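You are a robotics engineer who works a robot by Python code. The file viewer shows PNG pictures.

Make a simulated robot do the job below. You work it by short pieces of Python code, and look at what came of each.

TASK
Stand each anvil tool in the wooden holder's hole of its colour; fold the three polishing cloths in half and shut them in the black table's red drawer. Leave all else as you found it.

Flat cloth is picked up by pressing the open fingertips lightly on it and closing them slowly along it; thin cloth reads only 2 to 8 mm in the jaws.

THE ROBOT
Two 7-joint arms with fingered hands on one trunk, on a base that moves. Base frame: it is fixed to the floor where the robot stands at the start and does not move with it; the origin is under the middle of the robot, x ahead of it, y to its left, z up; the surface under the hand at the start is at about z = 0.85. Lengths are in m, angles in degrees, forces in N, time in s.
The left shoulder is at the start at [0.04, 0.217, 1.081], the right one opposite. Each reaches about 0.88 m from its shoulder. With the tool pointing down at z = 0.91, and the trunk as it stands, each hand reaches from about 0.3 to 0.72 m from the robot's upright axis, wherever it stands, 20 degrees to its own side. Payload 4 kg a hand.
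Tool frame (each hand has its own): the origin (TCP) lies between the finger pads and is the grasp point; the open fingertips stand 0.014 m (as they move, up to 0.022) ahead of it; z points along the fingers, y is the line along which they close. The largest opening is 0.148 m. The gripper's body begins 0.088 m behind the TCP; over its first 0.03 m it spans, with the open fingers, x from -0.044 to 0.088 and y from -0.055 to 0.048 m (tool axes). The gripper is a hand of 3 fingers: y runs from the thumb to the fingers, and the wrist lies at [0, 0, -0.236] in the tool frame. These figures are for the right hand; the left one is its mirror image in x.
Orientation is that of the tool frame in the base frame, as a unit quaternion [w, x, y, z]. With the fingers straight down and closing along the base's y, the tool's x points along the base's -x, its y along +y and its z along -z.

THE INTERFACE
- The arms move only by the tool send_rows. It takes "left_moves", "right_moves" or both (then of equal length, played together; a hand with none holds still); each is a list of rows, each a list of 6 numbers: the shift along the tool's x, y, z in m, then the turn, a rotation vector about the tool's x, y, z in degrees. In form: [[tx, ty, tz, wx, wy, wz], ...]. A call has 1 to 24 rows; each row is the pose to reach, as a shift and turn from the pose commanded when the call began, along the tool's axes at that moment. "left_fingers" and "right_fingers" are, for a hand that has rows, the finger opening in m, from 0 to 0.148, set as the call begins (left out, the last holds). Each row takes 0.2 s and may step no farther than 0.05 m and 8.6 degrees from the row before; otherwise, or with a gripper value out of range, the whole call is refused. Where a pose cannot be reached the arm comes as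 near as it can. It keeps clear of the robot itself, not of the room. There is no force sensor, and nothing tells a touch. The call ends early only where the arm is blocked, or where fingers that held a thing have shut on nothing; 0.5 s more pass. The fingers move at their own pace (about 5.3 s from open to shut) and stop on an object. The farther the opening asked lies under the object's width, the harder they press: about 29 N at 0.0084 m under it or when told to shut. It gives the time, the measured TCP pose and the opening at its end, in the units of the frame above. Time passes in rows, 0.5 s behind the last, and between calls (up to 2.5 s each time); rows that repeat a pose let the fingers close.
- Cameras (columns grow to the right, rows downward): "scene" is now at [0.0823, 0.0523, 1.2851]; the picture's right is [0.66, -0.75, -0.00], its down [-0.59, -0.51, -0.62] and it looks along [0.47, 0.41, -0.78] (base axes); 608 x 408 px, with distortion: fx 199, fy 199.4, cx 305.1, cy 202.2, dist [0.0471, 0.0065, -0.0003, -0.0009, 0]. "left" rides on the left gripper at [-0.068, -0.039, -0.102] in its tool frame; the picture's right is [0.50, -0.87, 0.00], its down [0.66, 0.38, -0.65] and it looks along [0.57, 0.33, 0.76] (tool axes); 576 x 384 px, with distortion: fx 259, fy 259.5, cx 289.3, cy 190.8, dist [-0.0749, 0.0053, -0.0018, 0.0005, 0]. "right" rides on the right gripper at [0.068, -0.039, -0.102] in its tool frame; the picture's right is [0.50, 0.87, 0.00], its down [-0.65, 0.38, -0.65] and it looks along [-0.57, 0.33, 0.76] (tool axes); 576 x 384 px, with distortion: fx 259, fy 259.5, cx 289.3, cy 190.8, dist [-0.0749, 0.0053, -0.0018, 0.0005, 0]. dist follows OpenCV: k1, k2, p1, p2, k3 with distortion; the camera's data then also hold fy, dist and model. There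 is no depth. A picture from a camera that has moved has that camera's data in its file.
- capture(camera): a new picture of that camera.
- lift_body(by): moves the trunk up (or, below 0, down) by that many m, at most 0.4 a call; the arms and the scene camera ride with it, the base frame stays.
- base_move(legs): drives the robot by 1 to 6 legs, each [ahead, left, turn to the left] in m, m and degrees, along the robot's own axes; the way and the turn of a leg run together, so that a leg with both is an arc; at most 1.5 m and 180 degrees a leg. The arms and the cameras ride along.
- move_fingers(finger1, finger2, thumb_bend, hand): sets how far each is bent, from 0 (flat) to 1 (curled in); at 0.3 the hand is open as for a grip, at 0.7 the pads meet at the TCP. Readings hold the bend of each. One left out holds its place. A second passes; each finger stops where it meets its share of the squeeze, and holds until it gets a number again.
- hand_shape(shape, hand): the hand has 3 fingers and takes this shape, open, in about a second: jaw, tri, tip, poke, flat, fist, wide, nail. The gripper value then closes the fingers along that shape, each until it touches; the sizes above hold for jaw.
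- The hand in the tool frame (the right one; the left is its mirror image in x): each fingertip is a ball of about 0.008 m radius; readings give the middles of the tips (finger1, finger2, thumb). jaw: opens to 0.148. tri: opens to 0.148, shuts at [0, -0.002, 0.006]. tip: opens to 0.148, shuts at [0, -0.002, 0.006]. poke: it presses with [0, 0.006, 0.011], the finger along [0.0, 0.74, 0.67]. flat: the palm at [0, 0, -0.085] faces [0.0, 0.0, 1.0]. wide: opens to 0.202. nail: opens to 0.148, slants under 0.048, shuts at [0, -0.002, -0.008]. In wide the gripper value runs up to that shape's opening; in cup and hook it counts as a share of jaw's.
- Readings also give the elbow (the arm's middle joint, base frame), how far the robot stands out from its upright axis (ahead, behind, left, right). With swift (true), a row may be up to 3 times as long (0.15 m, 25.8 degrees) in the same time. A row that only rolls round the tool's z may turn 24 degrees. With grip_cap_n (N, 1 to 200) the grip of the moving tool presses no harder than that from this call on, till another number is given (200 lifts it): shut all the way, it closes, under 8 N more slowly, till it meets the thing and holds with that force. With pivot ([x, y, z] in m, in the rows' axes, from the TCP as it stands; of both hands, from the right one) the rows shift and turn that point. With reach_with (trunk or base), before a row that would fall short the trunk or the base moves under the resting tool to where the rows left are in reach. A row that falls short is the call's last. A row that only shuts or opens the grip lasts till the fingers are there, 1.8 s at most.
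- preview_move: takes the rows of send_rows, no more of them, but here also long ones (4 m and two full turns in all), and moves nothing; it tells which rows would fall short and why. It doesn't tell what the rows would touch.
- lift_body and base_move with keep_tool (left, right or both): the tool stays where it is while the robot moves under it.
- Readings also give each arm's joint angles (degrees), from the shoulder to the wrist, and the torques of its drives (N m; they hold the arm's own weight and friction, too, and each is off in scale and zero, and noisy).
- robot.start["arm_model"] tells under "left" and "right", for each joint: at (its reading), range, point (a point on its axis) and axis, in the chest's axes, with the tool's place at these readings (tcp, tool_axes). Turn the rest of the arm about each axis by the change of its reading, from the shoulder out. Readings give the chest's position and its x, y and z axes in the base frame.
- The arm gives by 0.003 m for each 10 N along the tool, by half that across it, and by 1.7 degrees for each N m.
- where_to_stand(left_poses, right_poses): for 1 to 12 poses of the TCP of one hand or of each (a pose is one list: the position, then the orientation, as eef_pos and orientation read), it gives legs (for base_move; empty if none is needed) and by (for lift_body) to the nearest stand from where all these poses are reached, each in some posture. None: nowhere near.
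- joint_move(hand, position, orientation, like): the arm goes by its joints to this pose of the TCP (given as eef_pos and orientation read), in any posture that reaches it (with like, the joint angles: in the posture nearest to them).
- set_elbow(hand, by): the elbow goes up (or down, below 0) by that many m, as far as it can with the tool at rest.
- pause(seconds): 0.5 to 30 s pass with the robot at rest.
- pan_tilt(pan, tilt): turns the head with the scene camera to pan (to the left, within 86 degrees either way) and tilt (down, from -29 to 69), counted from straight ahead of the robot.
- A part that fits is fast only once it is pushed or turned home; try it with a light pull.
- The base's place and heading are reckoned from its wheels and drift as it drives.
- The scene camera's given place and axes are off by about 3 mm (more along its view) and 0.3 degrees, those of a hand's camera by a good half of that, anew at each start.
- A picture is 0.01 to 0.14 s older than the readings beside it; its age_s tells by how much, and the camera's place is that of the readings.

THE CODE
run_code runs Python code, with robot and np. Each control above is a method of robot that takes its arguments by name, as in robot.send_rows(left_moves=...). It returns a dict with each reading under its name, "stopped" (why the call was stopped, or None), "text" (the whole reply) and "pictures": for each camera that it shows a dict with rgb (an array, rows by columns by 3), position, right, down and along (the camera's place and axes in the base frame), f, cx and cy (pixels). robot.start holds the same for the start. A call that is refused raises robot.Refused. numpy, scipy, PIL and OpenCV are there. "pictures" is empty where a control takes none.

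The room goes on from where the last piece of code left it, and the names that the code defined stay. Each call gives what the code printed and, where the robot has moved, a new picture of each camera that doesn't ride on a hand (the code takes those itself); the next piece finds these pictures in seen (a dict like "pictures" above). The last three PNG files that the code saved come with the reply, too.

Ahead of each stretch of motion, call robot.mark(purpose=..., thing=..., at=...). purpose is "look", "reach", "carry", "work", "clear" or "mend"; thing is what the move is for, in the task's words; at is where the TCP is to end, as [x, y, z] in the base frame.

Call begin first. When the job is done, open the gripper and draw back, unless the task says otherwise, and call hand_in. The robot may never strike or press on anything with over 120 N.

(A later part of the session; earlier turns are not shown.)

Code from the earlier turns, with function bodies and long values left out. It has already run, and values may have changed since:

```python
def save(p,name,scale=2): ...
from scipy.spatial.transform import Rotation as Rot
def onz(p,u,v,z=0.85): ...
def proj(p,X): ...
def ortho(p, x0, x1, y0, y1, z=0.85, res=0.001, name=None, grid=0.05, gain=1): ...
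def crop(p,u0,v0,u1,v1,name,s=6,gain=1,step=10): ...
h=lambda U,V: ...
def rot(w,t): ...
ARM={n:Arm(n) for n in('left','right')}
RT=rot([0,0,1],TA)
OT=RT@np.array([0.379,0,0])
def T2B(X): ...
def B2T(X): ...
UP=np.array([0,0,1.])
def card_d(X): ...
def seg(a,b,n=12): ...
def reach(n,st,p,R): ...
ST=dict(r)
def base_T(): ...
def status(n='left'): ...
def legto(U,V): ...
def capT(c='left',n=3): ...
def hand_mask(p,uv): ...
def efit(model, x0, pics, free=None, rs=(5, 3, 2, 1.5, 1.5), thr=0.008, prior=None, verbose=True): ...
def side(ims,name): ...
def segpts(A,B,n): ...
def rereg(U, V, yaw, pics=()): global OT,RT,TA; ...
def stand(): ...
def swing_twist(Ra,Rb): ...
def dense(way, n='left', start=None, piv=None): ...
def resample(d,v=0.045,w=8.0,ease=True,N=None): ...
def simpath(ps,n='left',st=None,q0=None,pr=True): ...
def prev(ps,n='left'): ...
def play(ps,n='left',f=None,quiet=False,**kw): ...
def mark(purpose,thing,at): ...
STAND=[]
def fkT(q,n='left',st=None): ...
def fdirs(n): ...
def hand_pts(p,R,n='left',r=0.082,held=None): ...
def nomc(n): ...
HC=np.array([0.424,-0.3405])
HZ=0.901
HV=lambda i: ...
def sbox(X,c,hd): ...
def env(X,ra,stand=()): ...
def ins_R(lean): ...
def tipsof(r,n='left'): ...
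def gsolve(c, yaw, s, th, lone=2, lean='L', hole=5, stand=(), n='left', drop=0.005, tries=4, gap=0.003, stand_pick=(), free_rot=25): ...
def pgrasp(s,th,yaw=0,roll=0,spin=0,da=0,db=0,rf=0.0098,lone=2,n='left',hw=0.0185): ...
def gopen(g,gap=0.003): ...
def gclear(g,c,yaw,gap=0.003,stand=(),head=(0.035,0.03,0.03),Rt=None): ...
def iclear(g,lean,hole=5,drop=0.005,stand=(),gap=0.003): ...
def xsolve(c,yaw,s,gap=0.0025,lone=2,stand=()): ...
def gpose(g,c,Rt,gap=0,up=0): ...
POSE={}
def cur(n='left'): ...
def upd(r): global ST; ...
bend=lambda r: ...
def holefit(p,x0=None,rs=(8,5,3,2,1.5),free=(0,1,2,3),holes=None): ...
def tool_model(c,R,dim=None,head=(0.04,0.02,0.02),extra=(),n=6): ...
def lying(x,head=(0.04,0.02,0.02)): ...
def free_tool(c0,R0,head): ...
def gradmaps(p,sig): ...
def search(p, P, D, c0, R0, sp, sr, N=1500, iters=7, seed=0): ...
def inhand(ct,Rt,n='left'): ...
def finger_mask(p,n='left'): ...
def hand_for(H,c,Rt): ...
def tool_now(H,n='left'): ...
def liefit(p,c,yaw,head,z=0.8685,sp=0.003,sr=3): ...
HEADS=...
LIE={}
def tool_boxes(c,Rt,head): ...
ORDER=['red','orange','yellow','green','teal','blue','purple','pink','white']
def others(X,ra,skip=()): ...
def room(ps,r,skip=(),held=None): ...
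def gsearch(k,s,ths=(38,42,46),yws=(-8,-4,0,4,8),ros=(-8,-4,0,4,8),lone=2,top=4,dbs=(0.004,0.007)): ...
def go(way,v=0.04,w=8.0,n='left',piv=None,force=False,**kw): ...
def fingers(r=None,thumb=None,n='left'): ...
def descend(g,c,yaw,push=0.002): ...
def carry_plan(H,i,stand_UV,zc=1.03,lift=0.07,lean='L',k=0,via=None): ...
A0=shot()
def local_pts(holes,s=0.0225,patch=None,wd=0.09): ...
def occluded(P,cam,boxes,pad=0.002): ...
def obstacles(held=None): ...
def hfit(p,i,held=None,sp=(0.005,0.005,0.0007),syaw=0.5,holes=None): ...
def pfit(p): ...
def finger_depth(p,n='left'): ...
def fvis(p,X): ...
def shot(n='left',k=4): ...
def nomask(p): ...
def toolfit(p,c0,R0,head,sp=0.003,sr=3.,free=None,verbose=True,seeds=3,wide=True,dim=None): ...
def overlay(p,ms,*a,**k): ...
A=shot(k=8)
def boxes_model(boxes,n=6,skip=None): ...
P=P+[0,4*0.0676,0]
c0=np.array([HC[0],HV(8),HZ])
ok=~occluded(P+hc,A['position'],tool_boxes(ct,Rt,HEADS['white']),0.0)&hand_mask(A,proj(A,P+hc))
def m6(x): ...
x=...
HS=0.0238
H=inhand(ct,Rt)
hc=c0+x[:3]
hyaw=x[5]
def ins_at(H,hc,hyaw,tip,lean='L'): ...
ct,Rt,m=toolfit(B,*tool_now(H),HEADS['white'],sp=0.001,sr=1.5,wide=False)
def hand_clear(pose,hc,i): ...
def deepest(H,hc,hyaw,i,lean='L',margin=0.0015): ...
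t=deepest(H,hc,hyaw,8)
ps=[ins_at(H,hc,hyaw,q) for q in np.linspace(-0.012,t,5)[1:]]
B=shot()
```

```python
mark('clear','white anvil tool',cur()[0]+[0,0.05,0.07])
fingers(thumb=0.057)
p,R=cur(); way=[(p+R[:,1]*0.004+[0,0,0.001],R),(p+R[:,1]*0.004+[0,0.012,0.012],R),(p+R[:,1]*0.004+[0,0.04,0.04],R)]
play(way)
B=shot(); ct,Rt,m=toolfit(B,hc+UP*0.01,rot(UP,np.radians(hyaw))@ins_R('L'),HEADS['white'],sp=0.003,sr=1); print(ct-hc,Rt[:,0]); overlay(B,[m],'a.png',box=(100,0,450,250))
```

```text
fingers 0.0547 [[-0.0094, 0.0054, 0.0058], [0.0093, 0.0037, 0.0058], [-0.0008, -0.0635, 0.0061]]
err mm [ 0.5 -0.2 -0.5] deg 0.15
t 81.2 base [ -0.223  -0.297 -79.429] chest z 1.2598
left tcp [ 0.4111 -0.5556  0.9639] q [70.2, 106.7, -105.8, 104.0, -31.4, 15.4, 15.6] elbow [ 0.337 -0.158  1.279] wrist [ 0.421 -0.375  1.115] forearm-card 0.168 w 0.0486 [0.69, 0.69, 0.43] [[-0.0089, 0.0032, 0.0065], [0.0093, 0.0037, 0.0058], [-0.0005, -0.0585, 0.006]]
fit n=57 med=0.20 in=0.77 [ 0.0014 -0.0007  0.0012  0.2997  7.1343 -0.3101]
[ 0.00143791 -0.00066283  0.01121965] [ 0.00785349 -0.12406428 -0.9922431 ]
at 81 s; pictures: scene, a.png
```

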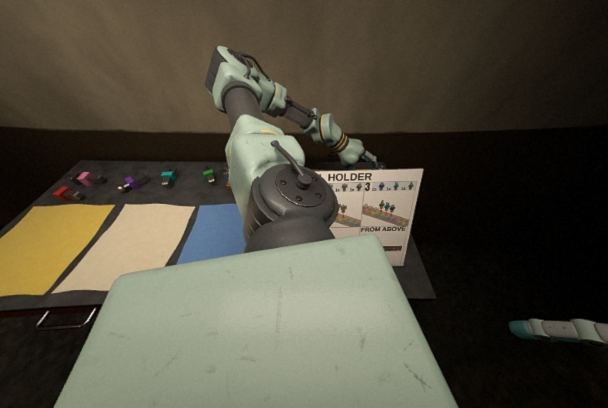

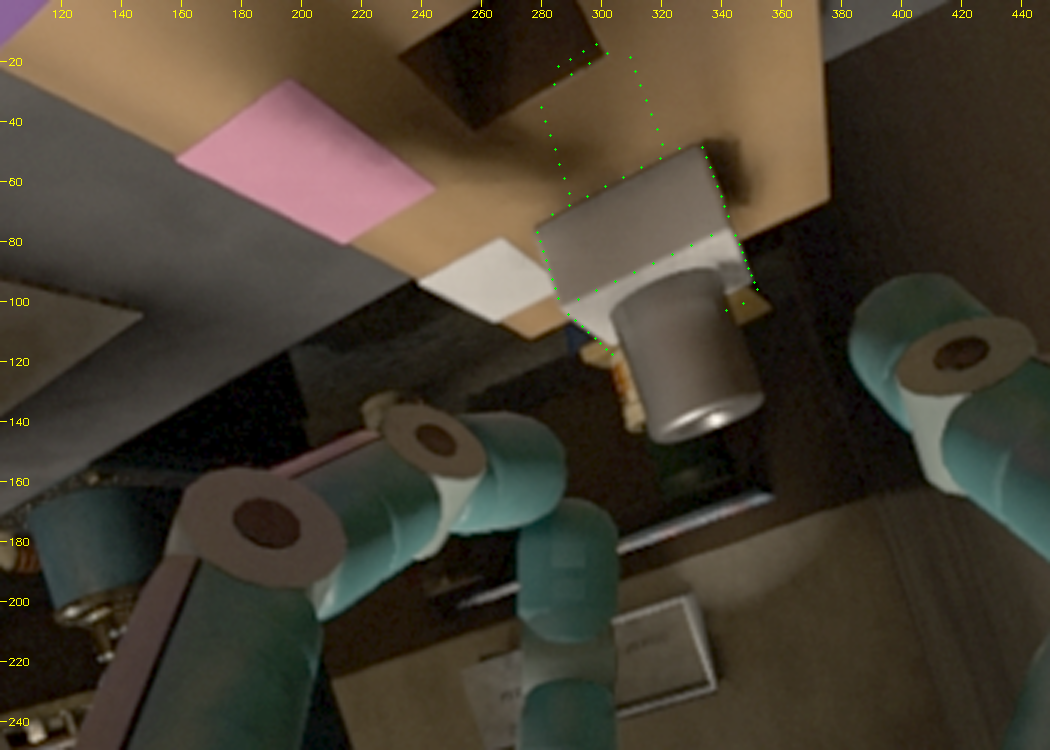

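```python
def hfit(p,i,held=None,sp=(0.005,0.005,0.001),syaw=1.0,holes=None,c0=None,yaw0=0,wide=True):
    holes=[j for j in range(9) if abs(j-i)<=2] if holes is None else holes
    P,D=local_pts(holes,HS); c0=np.array([HC[0],HV(i),HZ]) if c0 is None else np.array(c0); R0=rot(UP,np.radians(yaw0)); P=(P+[0,(i-4)*0.0676,0])@R0.T; D=D@R0.T; mu=np.zeros(6); off=c0-[HC[0],HV(i),HZ]
    def visible(c):
        sh=c-[HC[0],HV(i),HZ]; b=[(cc+sh,R,d) for cc,R,d in obstacles()]+([] if held is None else tool_boxes(*held))
        return ~occluded(P+c,np.array(p['position']),b,0.001)&hand_mask(p,proj(p,P+c))
    if wide:
        ok=visible(c0); mu,sc=max((search(p,P[ok],D[ok],c0,np.eye(3),np.array(sp),np.array([1e-3,1e-3,syaw]),N=1000,seed=k) for k in range(4)),key=lambda x:x[1])
    ok=visible(c0+mu[:3]); P,D=P[ok],D[ok]
    def m(x): R=rot(UP,np.radians(x[3])); return c0+x[:3]+P@R.T,D@R.T,(lambda c:np.ones(len(P),bool))
    x=efit(m,np.r_[mu[:3],mu[5]],[p],rs=(4,3,2,1.5,1.5),prior=lambda z:[z[2]/sp[2]*0.5,z[3]/syaw*0.5]); return c0+x[:3],yaw0+x[3],m(x)
def seatfit(p,hc,hyaw,head):
    R0=rot(UP,np.radians(hyaw))@ins_R('L'); c0=np.array(hc)+UP*0.01; P,D,vis=tool_model(c0,R0,None,head,n=10); ok=vis(p['position'])&fvis(p,P)&(P[:,2]>hc[2]-0.0005)&(np.abs((P-c0)@R0).max(1)>0.018); Pl,Dl=P[ok]-c0,D[ok]
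    def m(x): R=rot(UP,np.radians(x[3])); return c0+x[:3]+Pl@R.T,Dl@R.T,(lambda c:np.ones(len(Pl),bool))
    x=efit(m,np.zeros(4),[nomask(p)],rs=(4,3,2,1.5),prior=lambda z:[z[0]/0.001*.5,z[1]/0.0007*.5]); print('seat offset mm',(x[:3]*1000).round(1),'yaw %.1f'%x[3]); return m(x)
STAND.append(8)
h2,y2,hm=hfit(B,8,c0=hc,yaw0=hyaw,wide=False); m=seatfit(B,h2,y2,HEADS['white'])
side([overlay(B,[m,hm],s=5,box=(220,20,380,160)),crop(B,260,30,360,110,None,s=7,gain=1.7)],'a.png')
```

```text
fit n=62 med=0.44 in=0.76 [-0.     -0.0003 -0.0004 -0.3674]
fit n=49 med=0.23 in=0.84 [ 0.0014  0.0008  0.0007 -0.3609]
seat offset mm [1.4 0.8 0.7] yaw -0.4
at 81 s; pictures: a.png
```

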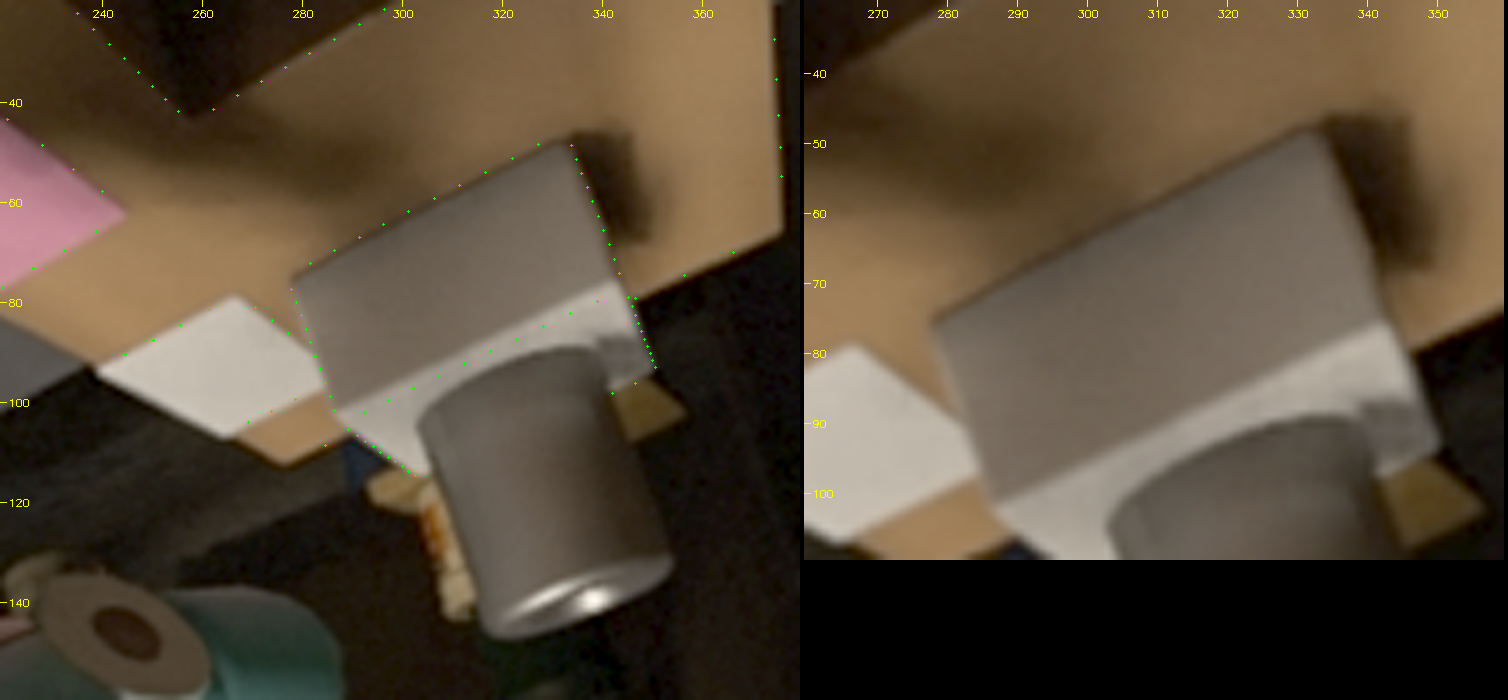

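```python
def rereg_hole(hc,hyaw,i):
    R=rot(UP,np.radians(hyaw)); c=np.array(hc)+R@np.array([0,(i-4)*0.0676,0]); old=(OT.copy(),RT.copy()); poses={n:(T2B(p),RT@Rr) for n,(p,Rr) in POSE.items()}
    rereg(c[0],c[1],hyaw)
    for n,(p,Rr) in poses.items(): POSE[n]=(B2T(p),RT.T@Rr)
rereg_hole(h2,y2,8); print(base_T())
g=gsearch('pink',-1,ths=(45,48),yws=(-4,0,4),ros=(-4,0,4))
g=pgrasp(-1,47,0,0,0,da=-0.001,db=0.005,rf=0.0098); c,yaw=LIE['pink']; print(room([gpose(g,c,yaw,0.003,0.004),gpose(g,c,yaw,-0.002)],g['r']+[0,0,0.008],['pink']))
for V in(0.42,0.52,0.62):
    st2=(-0.255,V,-80,1.26); s0=stand(); dd=np.array([st2[0]-s0[0],st2[1]-s0[1],0]); start=(cur()[0]+dd,cur()[1]); print(V,'reach %.3f'%reach('left',st2,*gpose(g,c,yaw)))
    for k in(-1,0,1):
        ps=resample(dense([(start[0]+[0,0.03,0.05],start[1]),(*gpose(g,c,yaw,0,0.12),k),gpose(g,c,yaw)],start=start))
        if len(ps)<45: print('  ',k,len(ps),round(np.degrees(swing_twist(start[1],gpose(g,c,yaw)[1])[1])+360*k),end=' '); simpath(ps,st=st2)
```

```text
(np.float64(-0.22621653788032975), np.float64(-0.2912697010176719), np.float64(-80.3449339736443))
(48, 0, 0, 0.007, array([ 69.8,   8.1, 535.6,   6.8]), np.float64(1.3), np.float64(0.0)) [[4.9, 26.3, 13.6], [-6.9, 26.3, 0.4], [-1.0, -26.3, 7.0]]
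(45, 0, 0, 0.007, array([ 69.4,   9.4, 534.3,   7. ]), np.float64(-0.1), np.float64(0.0)) [[5.2, 26.3, 13.2], [-7.2, 26.3, 0.8], [-1.0, -26.3, 7.0]]
(45, 0, 0, 0.004, array([ 69.4,   6.4, 534.3,   6.4]), np.float64(-0.1), np.float64(0.0)) [[5.2, 26.3, 10.2], [-7.2, 26.3, -2.2], [-1.0, -26.3, 4.0]]
(48, 0, 0, 0.004, array([ 69.8,   5.1, 535.6,   5.7]), np.float64(1.3), np.float64(0.0)) [[4.9, 26.3, 10.6], [-6.9, 26.3, -2.6], [-1.0, -26.3, 4.0]]
{'wall': 69.0, 'table': 6.8, 'holder': 535.3, 'tools': 4.2, 'card': 758.5}
0.42 reach 0.603
   0 28 -180 cost 19 mg 14 cl 0.227 end [ 106.  132. -133.   53.  -49.   78.  137.] psi -65
   1 28 180 no path at 22 of 28 [ 109.  141. -100.   77.  -85.   90. -172.]
0.52 reach 0.564
   0 28 -180 cost 18 mg 13 cl 0.229 end [ 107.  130. -132.   70.  -50.   60.  156.] psi -70
   1 28 180 no path at 23 of 28 [ 103.  136. -106.   85.  -74.   71. -167.]
0.62 reach 0.541
   0 28 -180 cost 21 mg 28 cl 0.209 end [ 12.  99. -98.  78.  46.  58. 103.] psi -5
   1 28 180 no path at 26 of 28 [ 117.  130. -118.   85.  -83.   63. -170.]
at 81 s; pictures: none, as the robot has not moved
```

```python
def approach(pose,SV,k=0,first=(0,0.03,0.045),r=None,maxU=0.44):
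    u,v,hd=base_T(); p,R=cur(); tgt=pose[0]+[u-SV[0],v-SV[1],0]; tgt[0]=min(tgt[0],maxU)
    ps=resample(dense([(p+first,R),(tgt,pose[1],k)]),v=0.046,w=8.3); pv=prev(ps); rm=room(ps,r if r is not None else [.01,.01,.058]); print(len(ps),pv,rm)
    if pv.startswith('every') and min(rm.values())>5:
        play(ps); upd(robot.base_move(legs=[legto(*SV)])); status(); return True
SV=(-0.255,0.48); mark('reach','pink anvil tool',gpose(g,c,yaw)[0])
print(np.degrees(swing_twist(cur()[1],gpose(g,c,yaw)[1])[1]))
tw=np.degrees(swing_twist(cur()[1],gpose(g,c,yaw)[1])[1])
if approach(gpose(g,c,yaw,0.003,0.12),SV,k=0 if tw<0 else -1):
    A=shot(); save(A,'a.png')
```

```text
-179.55499277254887
24 every row is in reach {'wall': 88.3, 'table': 98.0, 'holder': 47.0, 'tools': 31.7, 'card': 96.9}
err mm [ 0.3  1.2 -0.1] deg 0.15
t 87.1 base [ -0.226  -0.291 -80.345] chest z 1.2596
left tcp [ 0.4403 -0.2416  0.9973] q [42.6, 126.1, -125.9, 90.5, 20.3, 64.7, 106.9] elbow [ 0.277 -0.101  1.392] wrist [ 0.432 -0.069  1.158] forearm-card 0.227 w 0.0482 [0.69, 0.69, 0.44] [[-0.0089, 0.0032, 0.0065], [0.0093, 0.0037, 0.0058], [-0.0003, -0.0574, 0.0059]]
t 91.2 base [ -0.244   0.493 -80.345] chest z 1.2596
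left tcp [0.418  0.5454 0.9963] q [42.5, 125.9, -125.7, 90.7, 20.6, 64.3, 106.9] elbow [0.255 0.684 1.392] wrist [0.409 0.718 1.156] forearm-card 0.921 w 0.0482 [0.69, 0.69, 0.44] [[-0.0089, 0.0032, 0.0065], [0.0093, 0.0037, 0.0058], [-0.0003, -0.0574, 0.0059]]
at 91 s; pictures: scene, a.png
```

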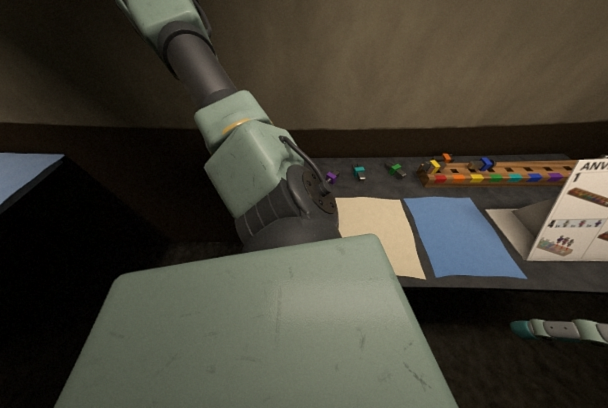

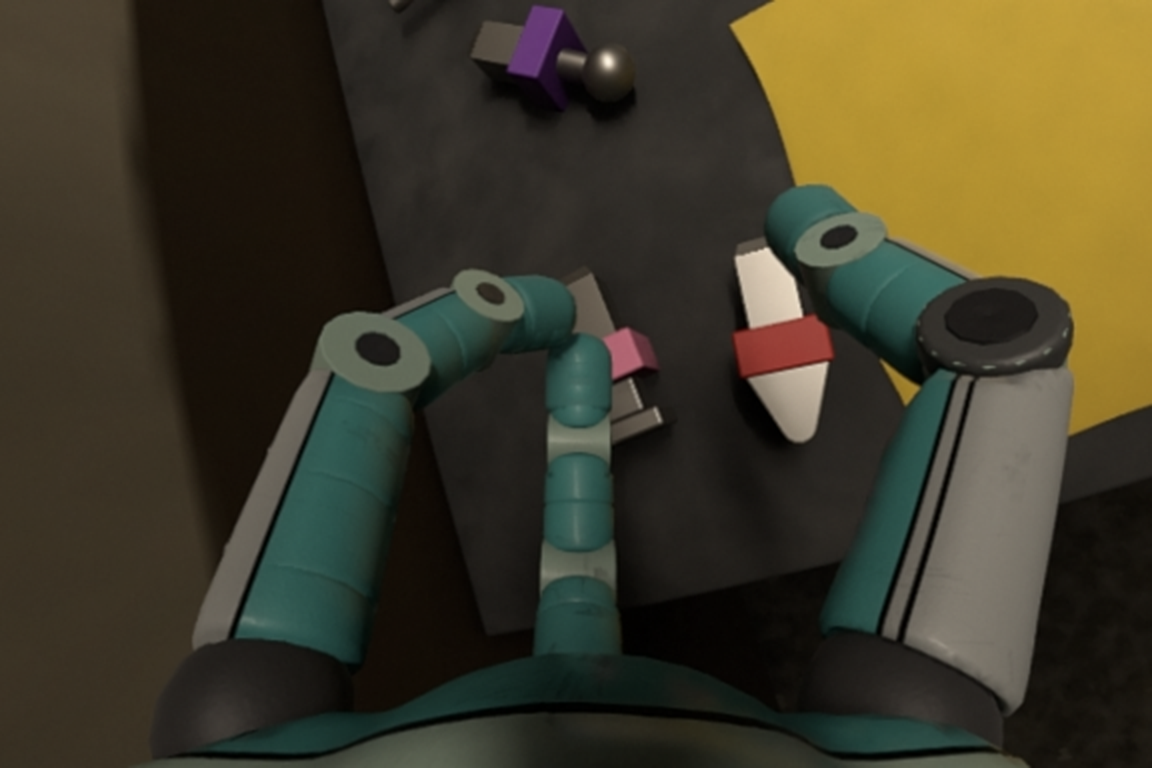

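```python
def reg_on(p,names,sp=0.008):
    ds=[];ms=[]
    for k in names:
        c,yaw,m=liefit(p,*LIE[k],HEADS[k],sp=sp,sr=2); print(k,((c-LIE[k][0])*1000).round(1),round(yaw-LIE[k][1],1)); ds.append(c-LIE[k][0]); ms.append(m)
    return np.mean(ds,0),ms
def shift_frame(d):
    global OT
    OT=OT+RT@np.array([d[0],d[1],0])
    for n,(p,R) in POSE.items(): POSE[n]=(p-np.array([d[0],d[1],0]),R)
d,ms=reg_on(A,['red','purple']); overlay(A,ms,'b.png',box=(200,0,500,260))
print('edge',onz(A,*h(325,0)),onz(A,*h(485,634)))
```

```text
fit n=58 med=0.23 in=0.84 [ 0.0133  0.0116 -0.      0.0005 -0.0006  0.9204]
red [13.3 11.6  0. ] 0.9
fit n=90 med=0.15 in=0.91 [ 0.0133  0.0108 -0.      0.      0.0013  0.0103]
purple [13.3 10.8  0. ] 0.0
edge [0.57795883 0.18626982 0.85      ] [0.5802638  0.65321906 0.85      ]
at 91 s; pictures: b.png
```

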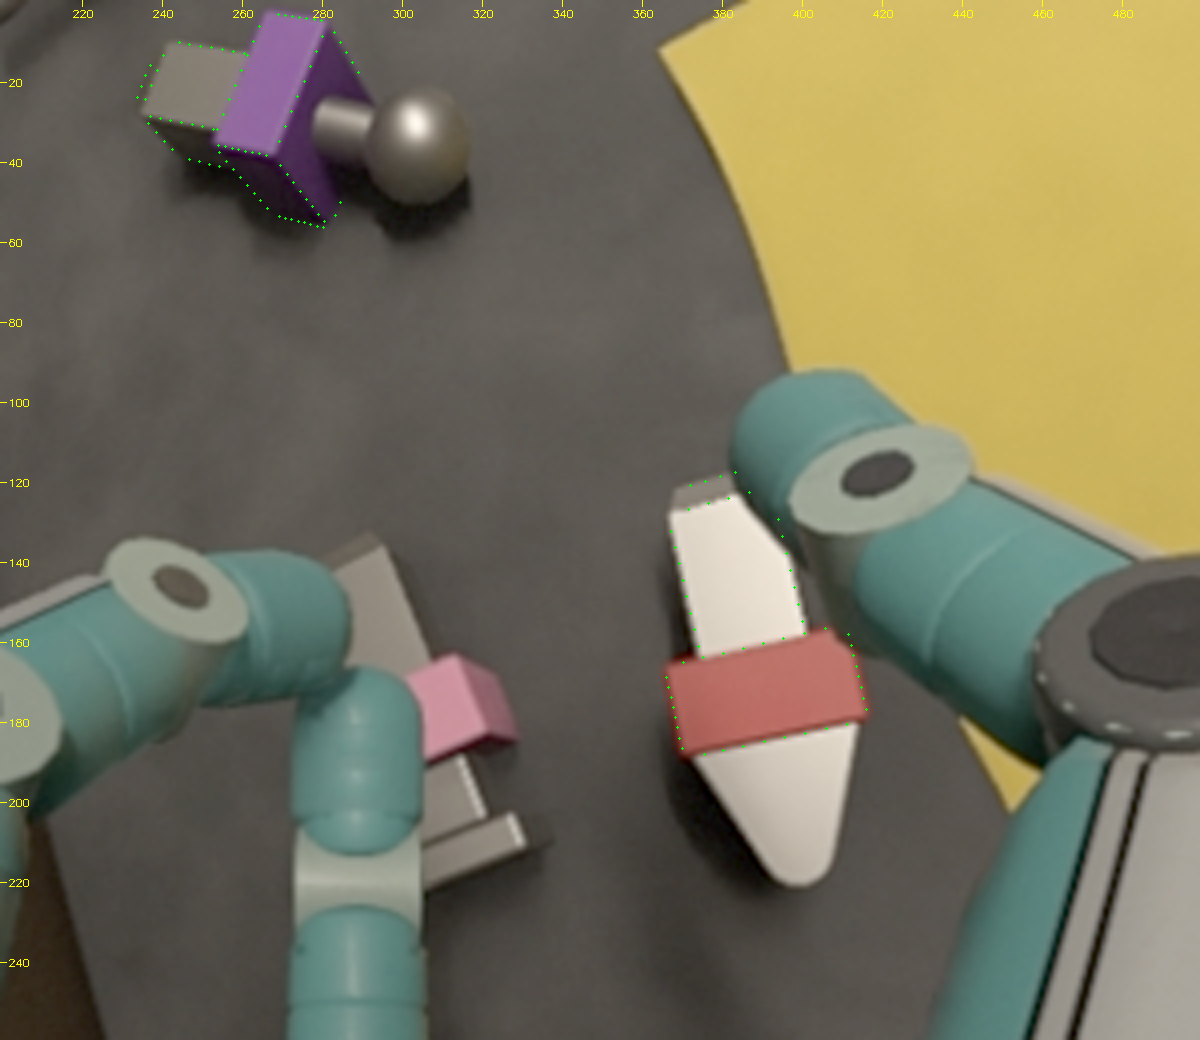

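```python
shift_frame(d); c,yaw=LIE['pink']; print(base_T(),'reach %.3f'%reach('left',stand(),*gpose(g,c,yaw)))
def pick(k,g,z=0.8685,up=0.04):
    global H,A
    c,yaw=LIE[k]; hov=gpose(g,c,yaw,0.003,up); pv=prev(resample(dense([hov,gpose(g,c,yaw)])))
    if not pv.startswith('every'): print('NOT MOVED',pv); return False
    if np.linalg.norm(cur()[0]-hov[0])>0.012: go([hov],v=0.03)
    A=shot(); c2,yaw2,m=liefit(A,c,yaw,HEADS[k],z=z,sp=0.002,sr=2); im0=overlay(A,[m],s=4); print('refit',((c2-c)*1000).round(1),round(yaw2-yaw,1))
    if np.linalg.norm(c2-c)>0.005 or abs(yaw2-yaw)>4: side([im0],'a.png'); print('CHECK FIT'); return False
    c,yaw=c2,yaw2; LIE[k]=(c,yaw)
    if not descend(g,c,yaw): return False
    fingers(thumb=0.03)
    A=shot(); ct,Rt,m=toolfit(A,c,rot(UP,np.radians(yaw)),HEADS[k],sp=0.0015,sr=1.5); H=inhand(ct,Rt); side([im0,overlay(A,[m],s=4)],'a.png'); del LIE[k]; return True
HEADS['pink']=(0.028,0.018,0.018)
pick('pink',g)
```

```text
(np.float64(-0.2572496473078883), np.float64(0.48153365311931656), np.float64(-80.3449339736443)) reach 0.578
err mm [-0.5 -2.5  0.6] deg 0.15
t 93.4 base [ -0.255   0.481 -80.645] chest z 1.2596
left tcp [0.4598 0.526  0.918 ] q [57.5, 110.8, -143.8, 69.4, 23.7, 72.4, 105.2] elbow [0.284 0.642 1.301] wrist [0.451 0.698 1.078] forearm-card 0.866 w 0.0482 [0.69, 0.69, 0.44] [[-0.0089, 0.0032, 0.0065], [0.0093, 0.0037, 0.0058], [-0.0003, -0.0574, 0.0059]]
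fit n=81 med=0.23 in=0.80 [ 0.0003 -0.0011 -0.     -0.0003 -0.0005  0.1785]
refit [ 0.3 -1.1  0. ] 0.2
err mm [-0.8 -0.5  0.5] deg 0.21
t 95.0 base [ -0.255   0.481 -80.645] chest z 1.2587
left tcp [0.4548 0.5267 0.8779] q [87.5, 121.0, -145.4, 65.9, -7.1, 60.9, 127.0] elbow [0.249 0.704 1.242] wrist [0.446 0.698 1.039] forearm-card 0.908 w 0.049 [0.69, 0.69, 0.44] [[-0.0091, 0.006, 0.0061], [0.0084, 0.0048, 0.006], [-0.0003, -0.0574, 0.0059]]
fingers 0.0349 [[-0.0085, 0.0047, 0.0076], [0.0083, 0.0057, 0.0068], [0.0009, -0.0441, 0.0072]]
fit n=75 med=0.15 in=0.83 [ 0.001  -0.0002 -0.0001  1.6801  0.176   0.5487]
tool [0.4374 0.5209 0.8684] axis [ 0.061 -0.998 -0.003] b [-0.029 -0.005  1.   ] tips in tool [[5.3, 22.7, 9.6], [-6.8, 23.5, -2.1], [-2.0, -26.2, 4.6]]
at 96 s; pictures: scene, a.png
```

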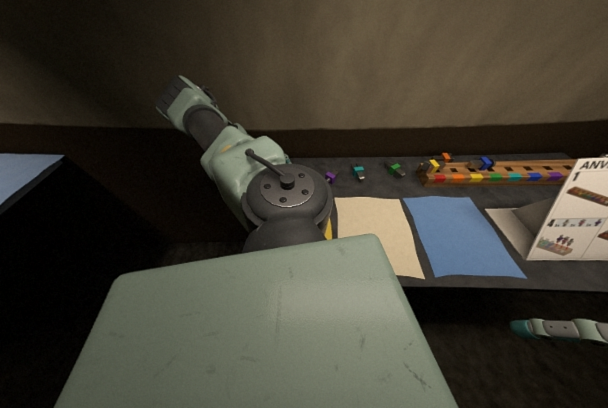

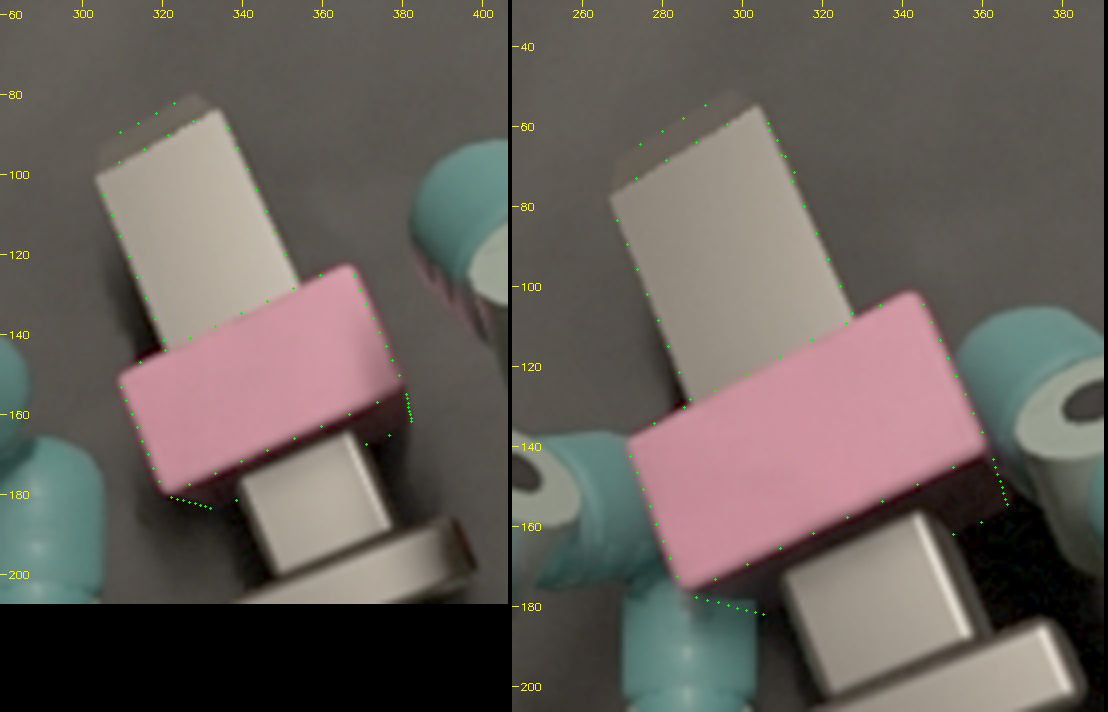

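```python
def fr(): return [float(np.array(ST['left_fingertips'][j])@fdirs('left')[j]) for j in range(3)]
def carry(k,SV,zc=1.03,lift=0.07,maxU=0.425):
    global H,A
    i=ORDER.index(k); u,v,hd=base_T(); res=[]
    tgt=np.array([min(HC[0]+(u-SV[0]),maxU),HV(i)+(v-SV[1]),zc]); p,R=cur()
    for kk in(-1,0,1):
        way=[(p+[0,0,0.02],R),(p+[-0.006,0,lift],R),(*hand_for(H,tgt,ins_R('L')),kk)]
        ps=resample(dense(way[:1]),v=0.012,ease=False)+resample(dense(way[1:],start=way[0],piv=H[0]),v=0.046,w=8.3)
        if len(ps)>40: continue
        o=simpath(ps,pr=False); pv=prev(ps); rm=room(ps[3:],fr(),held=H); print(kk,len(ps),pv[:90],rm,None if o is None else (round(o[0]),o[1][-1]['q'].round()))
        if pv.startswith('every') and min(rm.values())>8: res.append((len(ps)+(50 if o is None else 0),ps))
    if not res: print('NO PATH'); return False
    mark('carry',k+' anvil tool',hand_for(H,[HC[0],HV(i),HZ+0.01],ins_R('L'))[0])
    r=play(min(res,key=lambda x:x[0])[1])
    if r['stopped']: return False
    A=shot(); ct,Rt,m=toolfit(A,*tool_now(H),HEADS[k],sp=0.0015,sr=2.5); H=inhand(ct,Rt); overlay(A,[m],'a.png',s=4)
    return True
def to_hole(k,SV=None,tip=0.014):
    global H,A,hc,hyaw
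    i=ORDER.index(k)
    if SV is not None:
        E=B2T(ST['left_elbow']); p,R=cur(); W=p+R@ARM['left'].wt; S=fkT(np.array(ST['left_joint angles']))[4]; lo=min(card_d(seg(E,W)*[1,0,1]+[0,-0.4,0]),card_d(seg(S,E)*[1,0,1]+[0,-0.4,0])); print('arm over card %.3f'%lo)
        if lo<0.08: print('NOT MOVED'); return False
        upd(robot.base_move(legs=[legto(*SV)])); status(); shot(k=1)
    if not go([hand_for(H,[HC[0],HV(i)+0.004,HZ+0.05+tip],ins_R('L'))],v=0.03): return False
    return look_hole(k)
def look_hole(k):
    global H,A,hc,hyaw
    i=ORDER.index(k); A=shot(k=6); ct,Rt,m=toolfit(A,*tool_now(H),HEADS[k],sp=0.001,sr=1.5,wide=False); H=inhand(ct,Rt)
    hc,hyaw,hm=hfit(A,i,(ct,Rt,HEADS[k]),sp=(0.007,0.007,0.001)); print('hole',hc.round(4),round(hyaw,2),'tip',(ct+Rt[:,0]*0.05).round(4)); overlay(A,[hm,m],'a.png',box=(100,0,420,200)); return True
SV=(-0.228,-0.235)
if carry('pink',SV): to_hole('pink',SV)
```

```text
0 26 left hand would fall short: row 8, 9, 10, 11, 12, 13 (row 8: joint 1, 7 at its end (1 is a {'wall': 70.3, 'table': 64.0, 'holder': 203.2, 'tools': 52.0, 'card': 385.6} None
1 26 every row is in reach {'wall': 81.0, 'table': 64.1, 'holder': 203.2, 'tools': 52.1, 'card': 385.6} (20, array([ 70., 106., -86., 107., -91.,  36.,  69.]))
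err mm [ 0.2 -1.9  1.4] deg 0.29
t 102.4 base [ -0.255   0.481 -80.645] chest z 1.2595
left tcp [0.3788 0.1795 1.0375] q [43.7, 108.2, -68.4, 108.4, -80.8, 24.6, 70.0] elbow [0.302 0.589 1.331] wrist [0.371 0.341 1.209] forearm-card 0.566 w 0.0346 [0.68, 0.7, 0.52] [[-0.0108, 0.0043, 0.0052], [0.0061, 0.0037, 0.0052], [0.0001, -0.0459, 0.0075]]
fit n=59 med=0.26 in=0.76 [ 0.0009 -0.0031 -0.0016  2.2134 -8.1289 -2.1752]
tool [0.3989 0.1681 1.03  ] axis [ 0.039  0.141 -0.989] b [0.032 0.989 0.142] tips in tool [[4.8, 24.1, 14.6], [-8.4, 22.3, 4.1], [-0.6, -26.8, 9.4]]
arm over card 0.170
t 107.0 base [ -0.237  -0.234 -80.145] chest z 1.2596
left tcp [ 0.4006 -0.5369  1.0374] q [43.8, 108.3, -68.7, 108.5, -80.7, 24.0, 70.0] elbow [ 0.323 -0.126  1.331] wrist [ 0.392 -0.376  1.209] forearm-card 0.186 w 0.0209 [0.69, 0.69, 0.57] [[-0.0084, 0.0058, 0.0058], [0.0088, 0.0049, 0.006], [-0.001, -0.0301, 0.0048]]
err mm [-1.  -0.1 -0.4] deg 0.34
t 109.1 base [ -0.237  -0.234 -80.145] chest z 1.2596
left tcp [ 0.4038 -0.5273  0.9714] q [68.8, 104.4, -102.5, 104.7, -54.9, 8.9, 45.5] elbow [ 0.327 -0.118  1.277] wrist [ 0.397 -0.344  1.12 ] forearm-card 0.152 w 0.0209 [0.69, 0.69, 0.57] [[-0.0084, 0.0058, 0.0058], [0.0088, 0.0049, 0.006], [-0.001, -0.0301, 0.0048]]
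fit n=31 med=0.28 in=0.94 [ 0.0006  0.0008 -0.0004 -2.0963 -0.3652 -0.9545]
tool [ 0.4247 -0.5381  0.9644] axis [ 0.013  0.011 -1.   ] b [-0.038  0.999  0.011] tips in tool [[2.5, 25.6, 12.7], [-10.8, 23.7, 1.9], [-2.1, -10.6, 10.0]]
fit n=67 med=0.33 in=0.91 [-0.0028  0.0059  0.0002  0.9392]
hole [ 0.4212 -0.5374  0.9012] 0.94 tip [ 0.4253 -0.5375  0.9144]
at 109 s; pictures: scene, a.png
```

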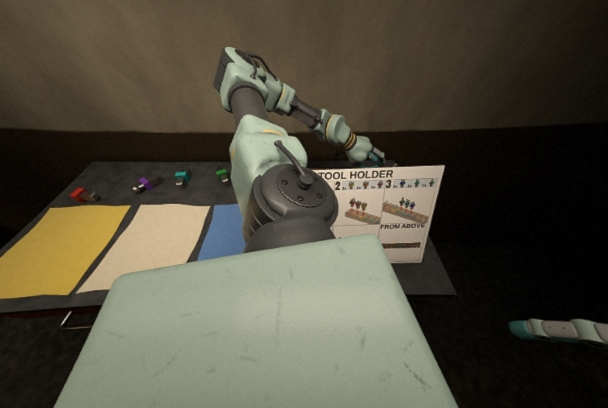

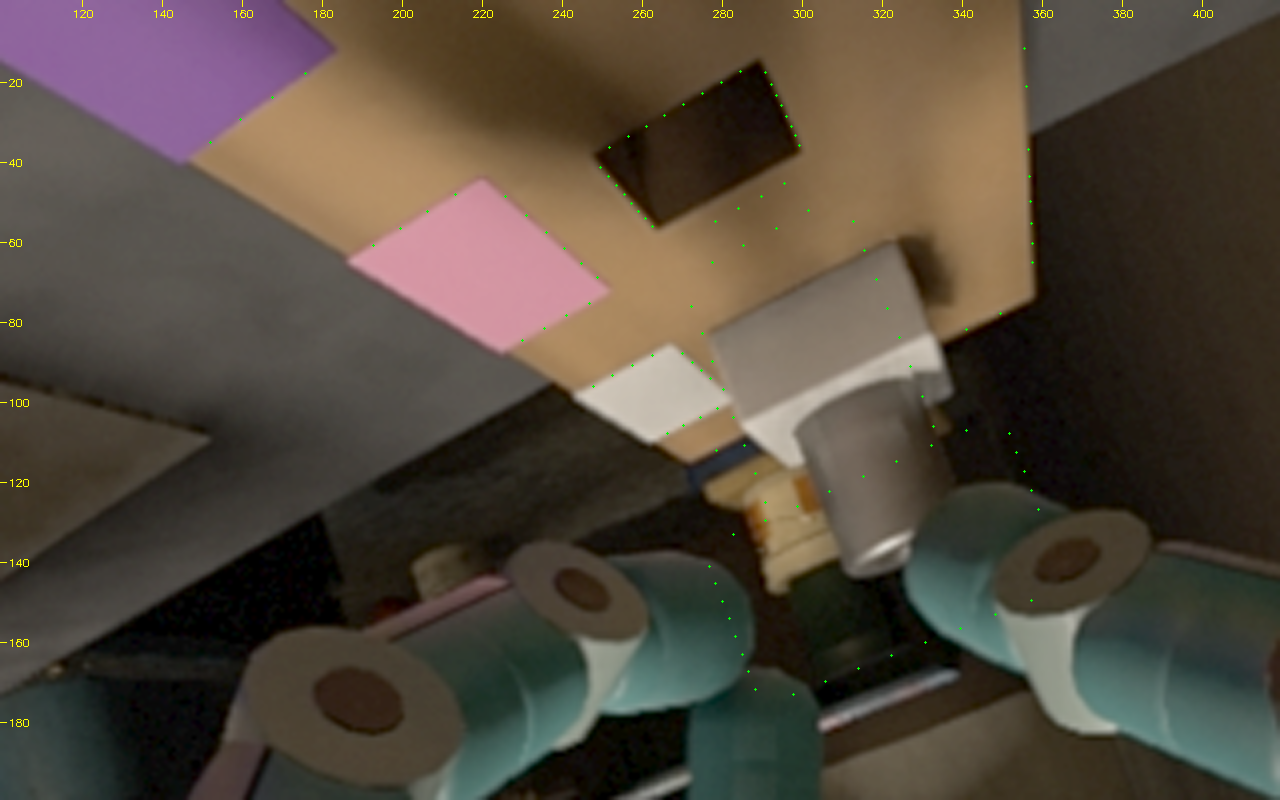

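```python
S=capT('scene',6); crop(S,0,130,460,320,'a.png',s=3,gain=1.8,step=20); crop(A,0,0,576,384,'b.png',s=2,gain=1.8,step=40); Rr=capT('right',4); crop(Rr,0,0,576,384,'c.png',s=2,gain=2,step=40)
```

```text
at 109 s; pictures: a.png, b.png, c.png
```

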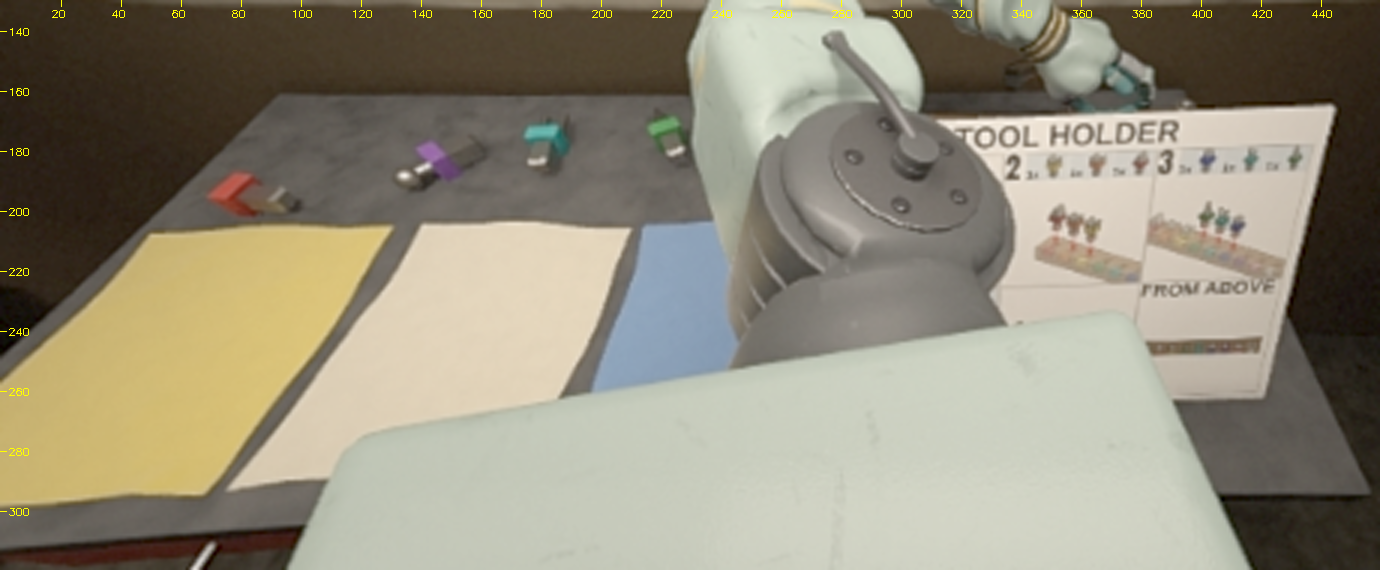

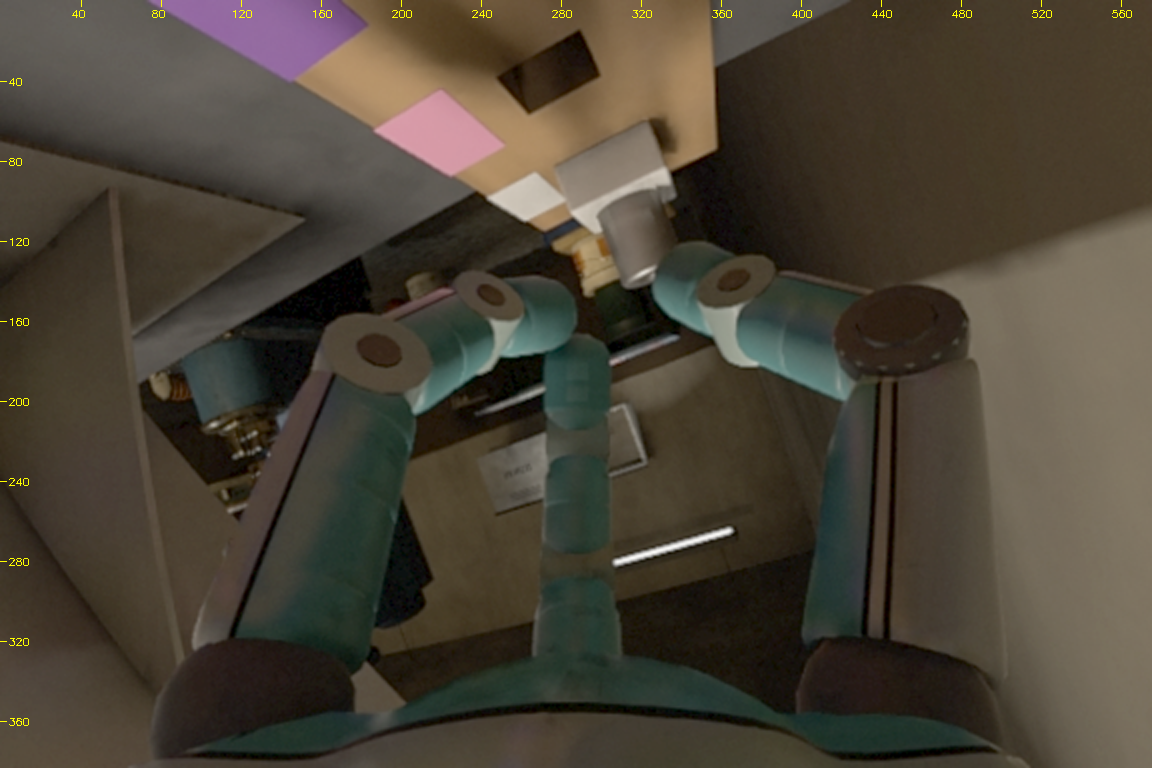

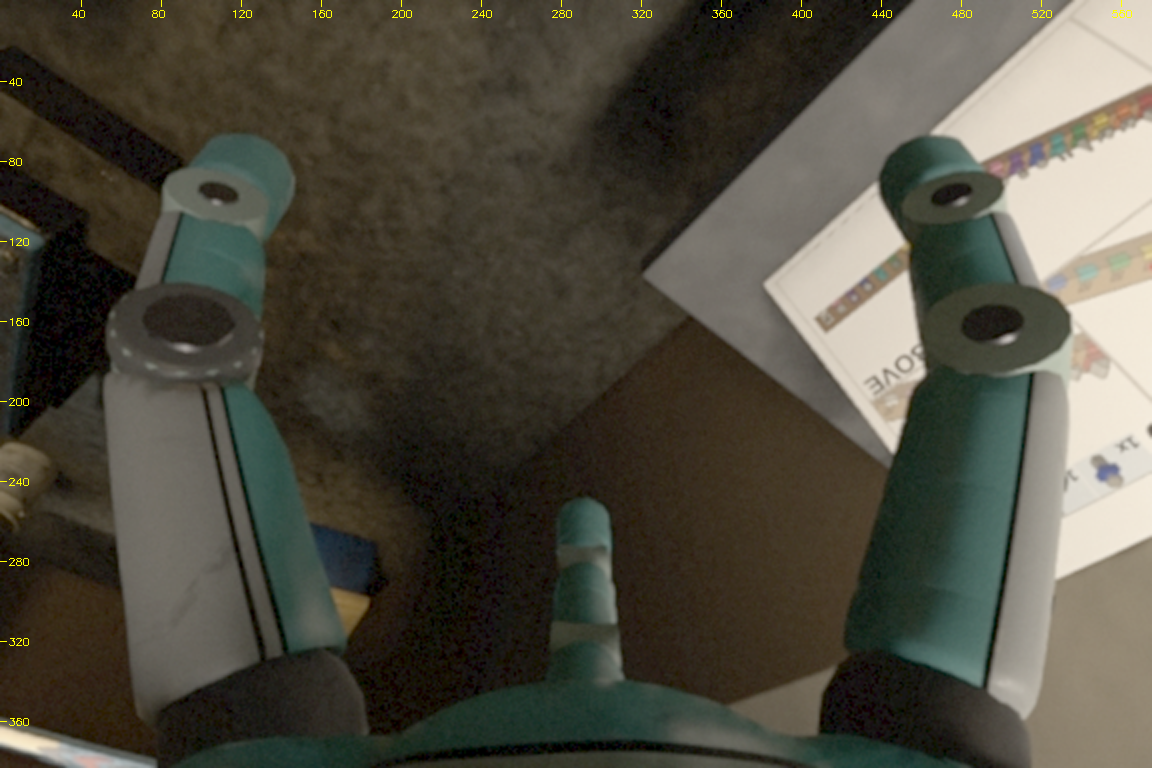

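```python
rereg_hole(hc,hyaw,7)
def Rv(yaw,tilt=0):
    # upright hand whose thumb points along yaw; tilt>0 leans the wrist to the camera's far side
    y=-rot(UP,np.radians(yaw))[:,0]; R=np.array([np.cross(y,-UP),y,-UP]).T; return R@rot([0,1,0],np.radians(tilt))
p,R=cur(); mark('mend','pink anvil tool',[0.39,-0.1,1.08])
go([(p+[0,0.03,0.06],R),(np.array([0.39,-0.10,1.08]),Rv(0))],v=0.046)
A=shot(k=6); crop(A,0,0,576,384,'a.png',s=2,gain=1.6,step=40)
```

```text
err mm [-0.7 -0.4 -2.2] deg 0.49
t 112.1 base [ -0.23   -0.229 -81.084] chest z 1.2592
left tcp [ 0.3893 -0.1004  1.0778] q [29.5, 146.9, -97.8, 110.1, -52.1, 47.2, 3.6] elbow [ 0.189 -0.059  1.51 ] wrist [ 0.389 -0.1    1.314] forearm-card 0.275 w 0.0209 [0.69, 0.69, 0.57] [[-0.0084, 0.0058, 0.0058], [0.0088, 0.0049, 0.006], [-0.001, -0.0301, 0.0048]]
at 112 s; pictures: scene, a.png
```

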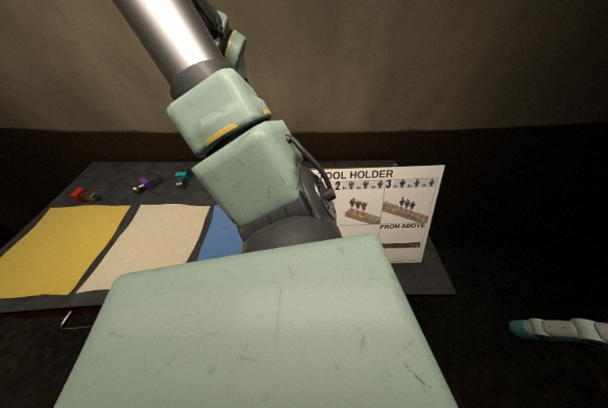

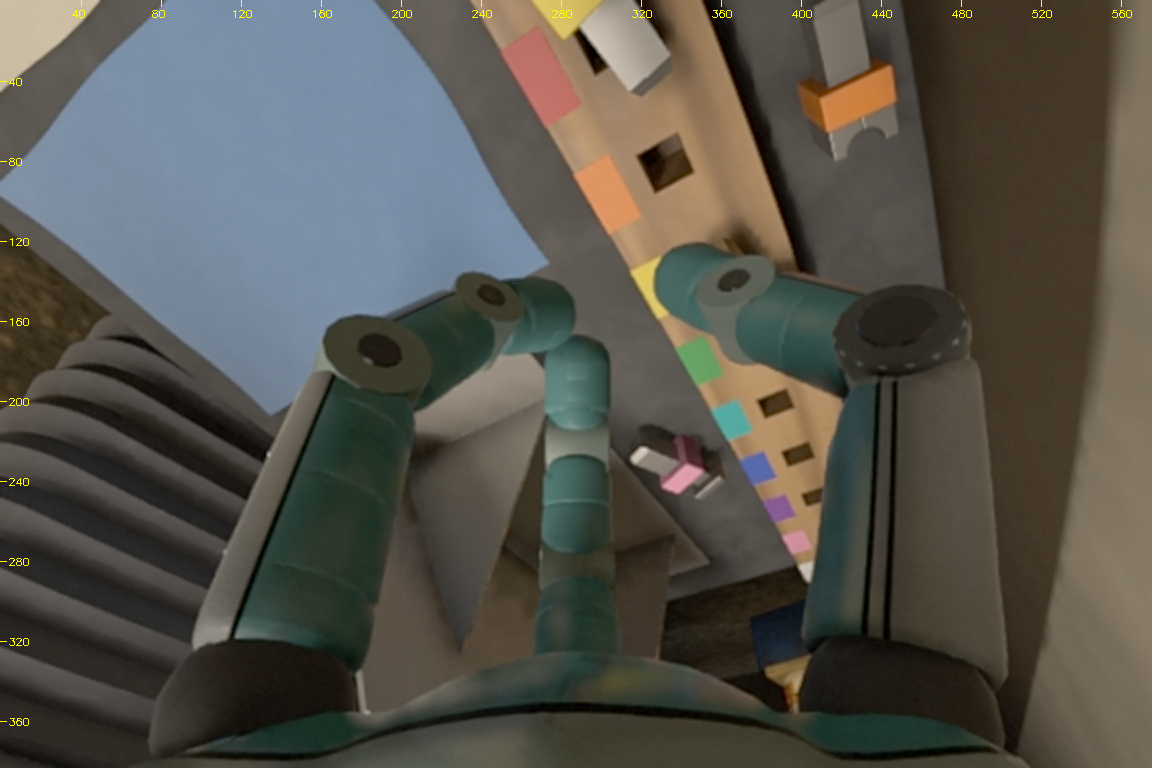

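```python
X0=onz(A,341,239,0.887); X1=onz(A,319,228,0.879); y0=np.degrees(np.arctan2(*(X1-X0)[[1,0]])); print(X0,X1,y0)
c,yaw,m=liefit(A,X0,y0,HEADS['pink'],sp=0.004,sr=6); LIE['pink']=(c,yaw); print(c,yaw)
print('card base back right',onz(A,354,281.5),'gusset foot',onz(A,336,268),'gusset',[onz(A,230,325,z).round(3) for z in (1.0,1.03,1.06)])
h3,y3,hm=hfit(A,3,holes=range(9)); print(h3,y3)
side([overlay(A,[m],s=7),ortho(A,0.15,0.55,-0.65,-0.15,z=0.86,res=0.0007,gain=1.6)],'a.png')
def card_d(X):
    X=np.atleast_2d(X); A_=np.array([0.088,0.85]); B_=np.array([0.236,1.108]); d=B_-A_
    t=np.clip(((X[:,[0,2]]-A_)@d)/(d@d),0,1); e=X[:,[0,2]]-(A_+t[:,None]*d); dv=np.maximum(0,np.maximum(X[:,1]+0.2,-0.627-X[:,1]))
    return np.sqrt((e**2).sum(1)+dv**2).min()
for s in(-1,1):
    print(s); g=gsearch('pink',s,ths=(38,44),yws=(-8,-4,0,4,8),ros=(-8,-4,0,4,8),top=3); print(room([gpose(g,c,yaw,0.003,0.004)],g['r']+[0,0,.008],['pink']))
```

```text
[ 0.32250473 -0.40282439  0.887     ] [ 0.29808774 -0.3634839   0.879     ] 121.82613425184552
fit n=120 med=0.28 in=0.85 [-0.0001  0.0001  0.     -0.0001  0.0001 -3.0878]
[ 0.32240543 -0.40272853  0.8685    ] 118.73830409715252
card base back right [ 0.27151449 -0.62486522  0.85      ] gusset foot [ 0.25750267 -0.54360894  0.85      ] gusset [array([ 0.1  , -0.387,  1.   ]), array([ 0.155, -0.329,  1.03 ]), array([ 0.209, -0.27 ,  1.06 ])]
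fit n=228 med=0.25 in=0.93 [-0.0008  0.0022  0.0007 -0.1745]
[ 0.42315374 -0.27067133  0.90168949] -0.17453559922372797
-1
(38, 0, -8, 0.007, array([168.8,   7.3,   4.1,  75.9]), np.float64(-2.6), np.float64(8.3)) [[5.4, 26.3, 8.4], [-8.5, 26.3, -2.6], [-0.5, -26.3, 11.1]]
(38, 0, -8, 0.004, array([168.8,   4.3,   3.4,  73.3]), np.float64(-2.6), np.float64(8.3)) [[5.4, 26.3, 5.4], [-8.5, 26.3, -5.6], [-0.5, -26.3, 8.1]]
(44, 0, -8, 0.007, array([157.6,   4.5,   2.3,  52.9]), np.float64(0.1), np.float64(8.5)) [[4.8, 26.3, 8.9], [-7.9, 26.3, -3.4], [-0.5, -26.3, 11.2]]
{'wall': 171.4, 'table': 11.3, 'holder': 7.8, 'tools': 80.0, 'card': 88.5}
1
(44, 0, 0, 0.004, array([ 96.6,   6.9, -21.1,  56. ]), np.float64(-0.5), np.float64(0.0)) [[-7.4, -26.3, -2.1], [5.4, -26.3, 10.1], [-1.0, 26.3, 4.0]]
(44, 0, 0, 0.007, array([ 96.6,   9.9, -21. ,  56.9]), np.float64(-0.5), np.float64(0.0)) [[-7.4, -26.3, 0.9], [5.4, -26.3, 13.1], [-1.0, 26.3, 7.0]]
(44, 0, -4, 0.004, array([107.1,   9.5, -20.3,  53.8]), np.float64(-0.8), np.float64(4.2)) [[-7.1, -26.3, -0.0], [5.6, -26.3, 12.2], [-1.3, 26.3, 1.9]]
{'wall': 96.2, 'table': 10.9, 'holder': -21.5, 'tools': 57.0, 'card': 147.1}
at 112 s; pictures: a.png
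```

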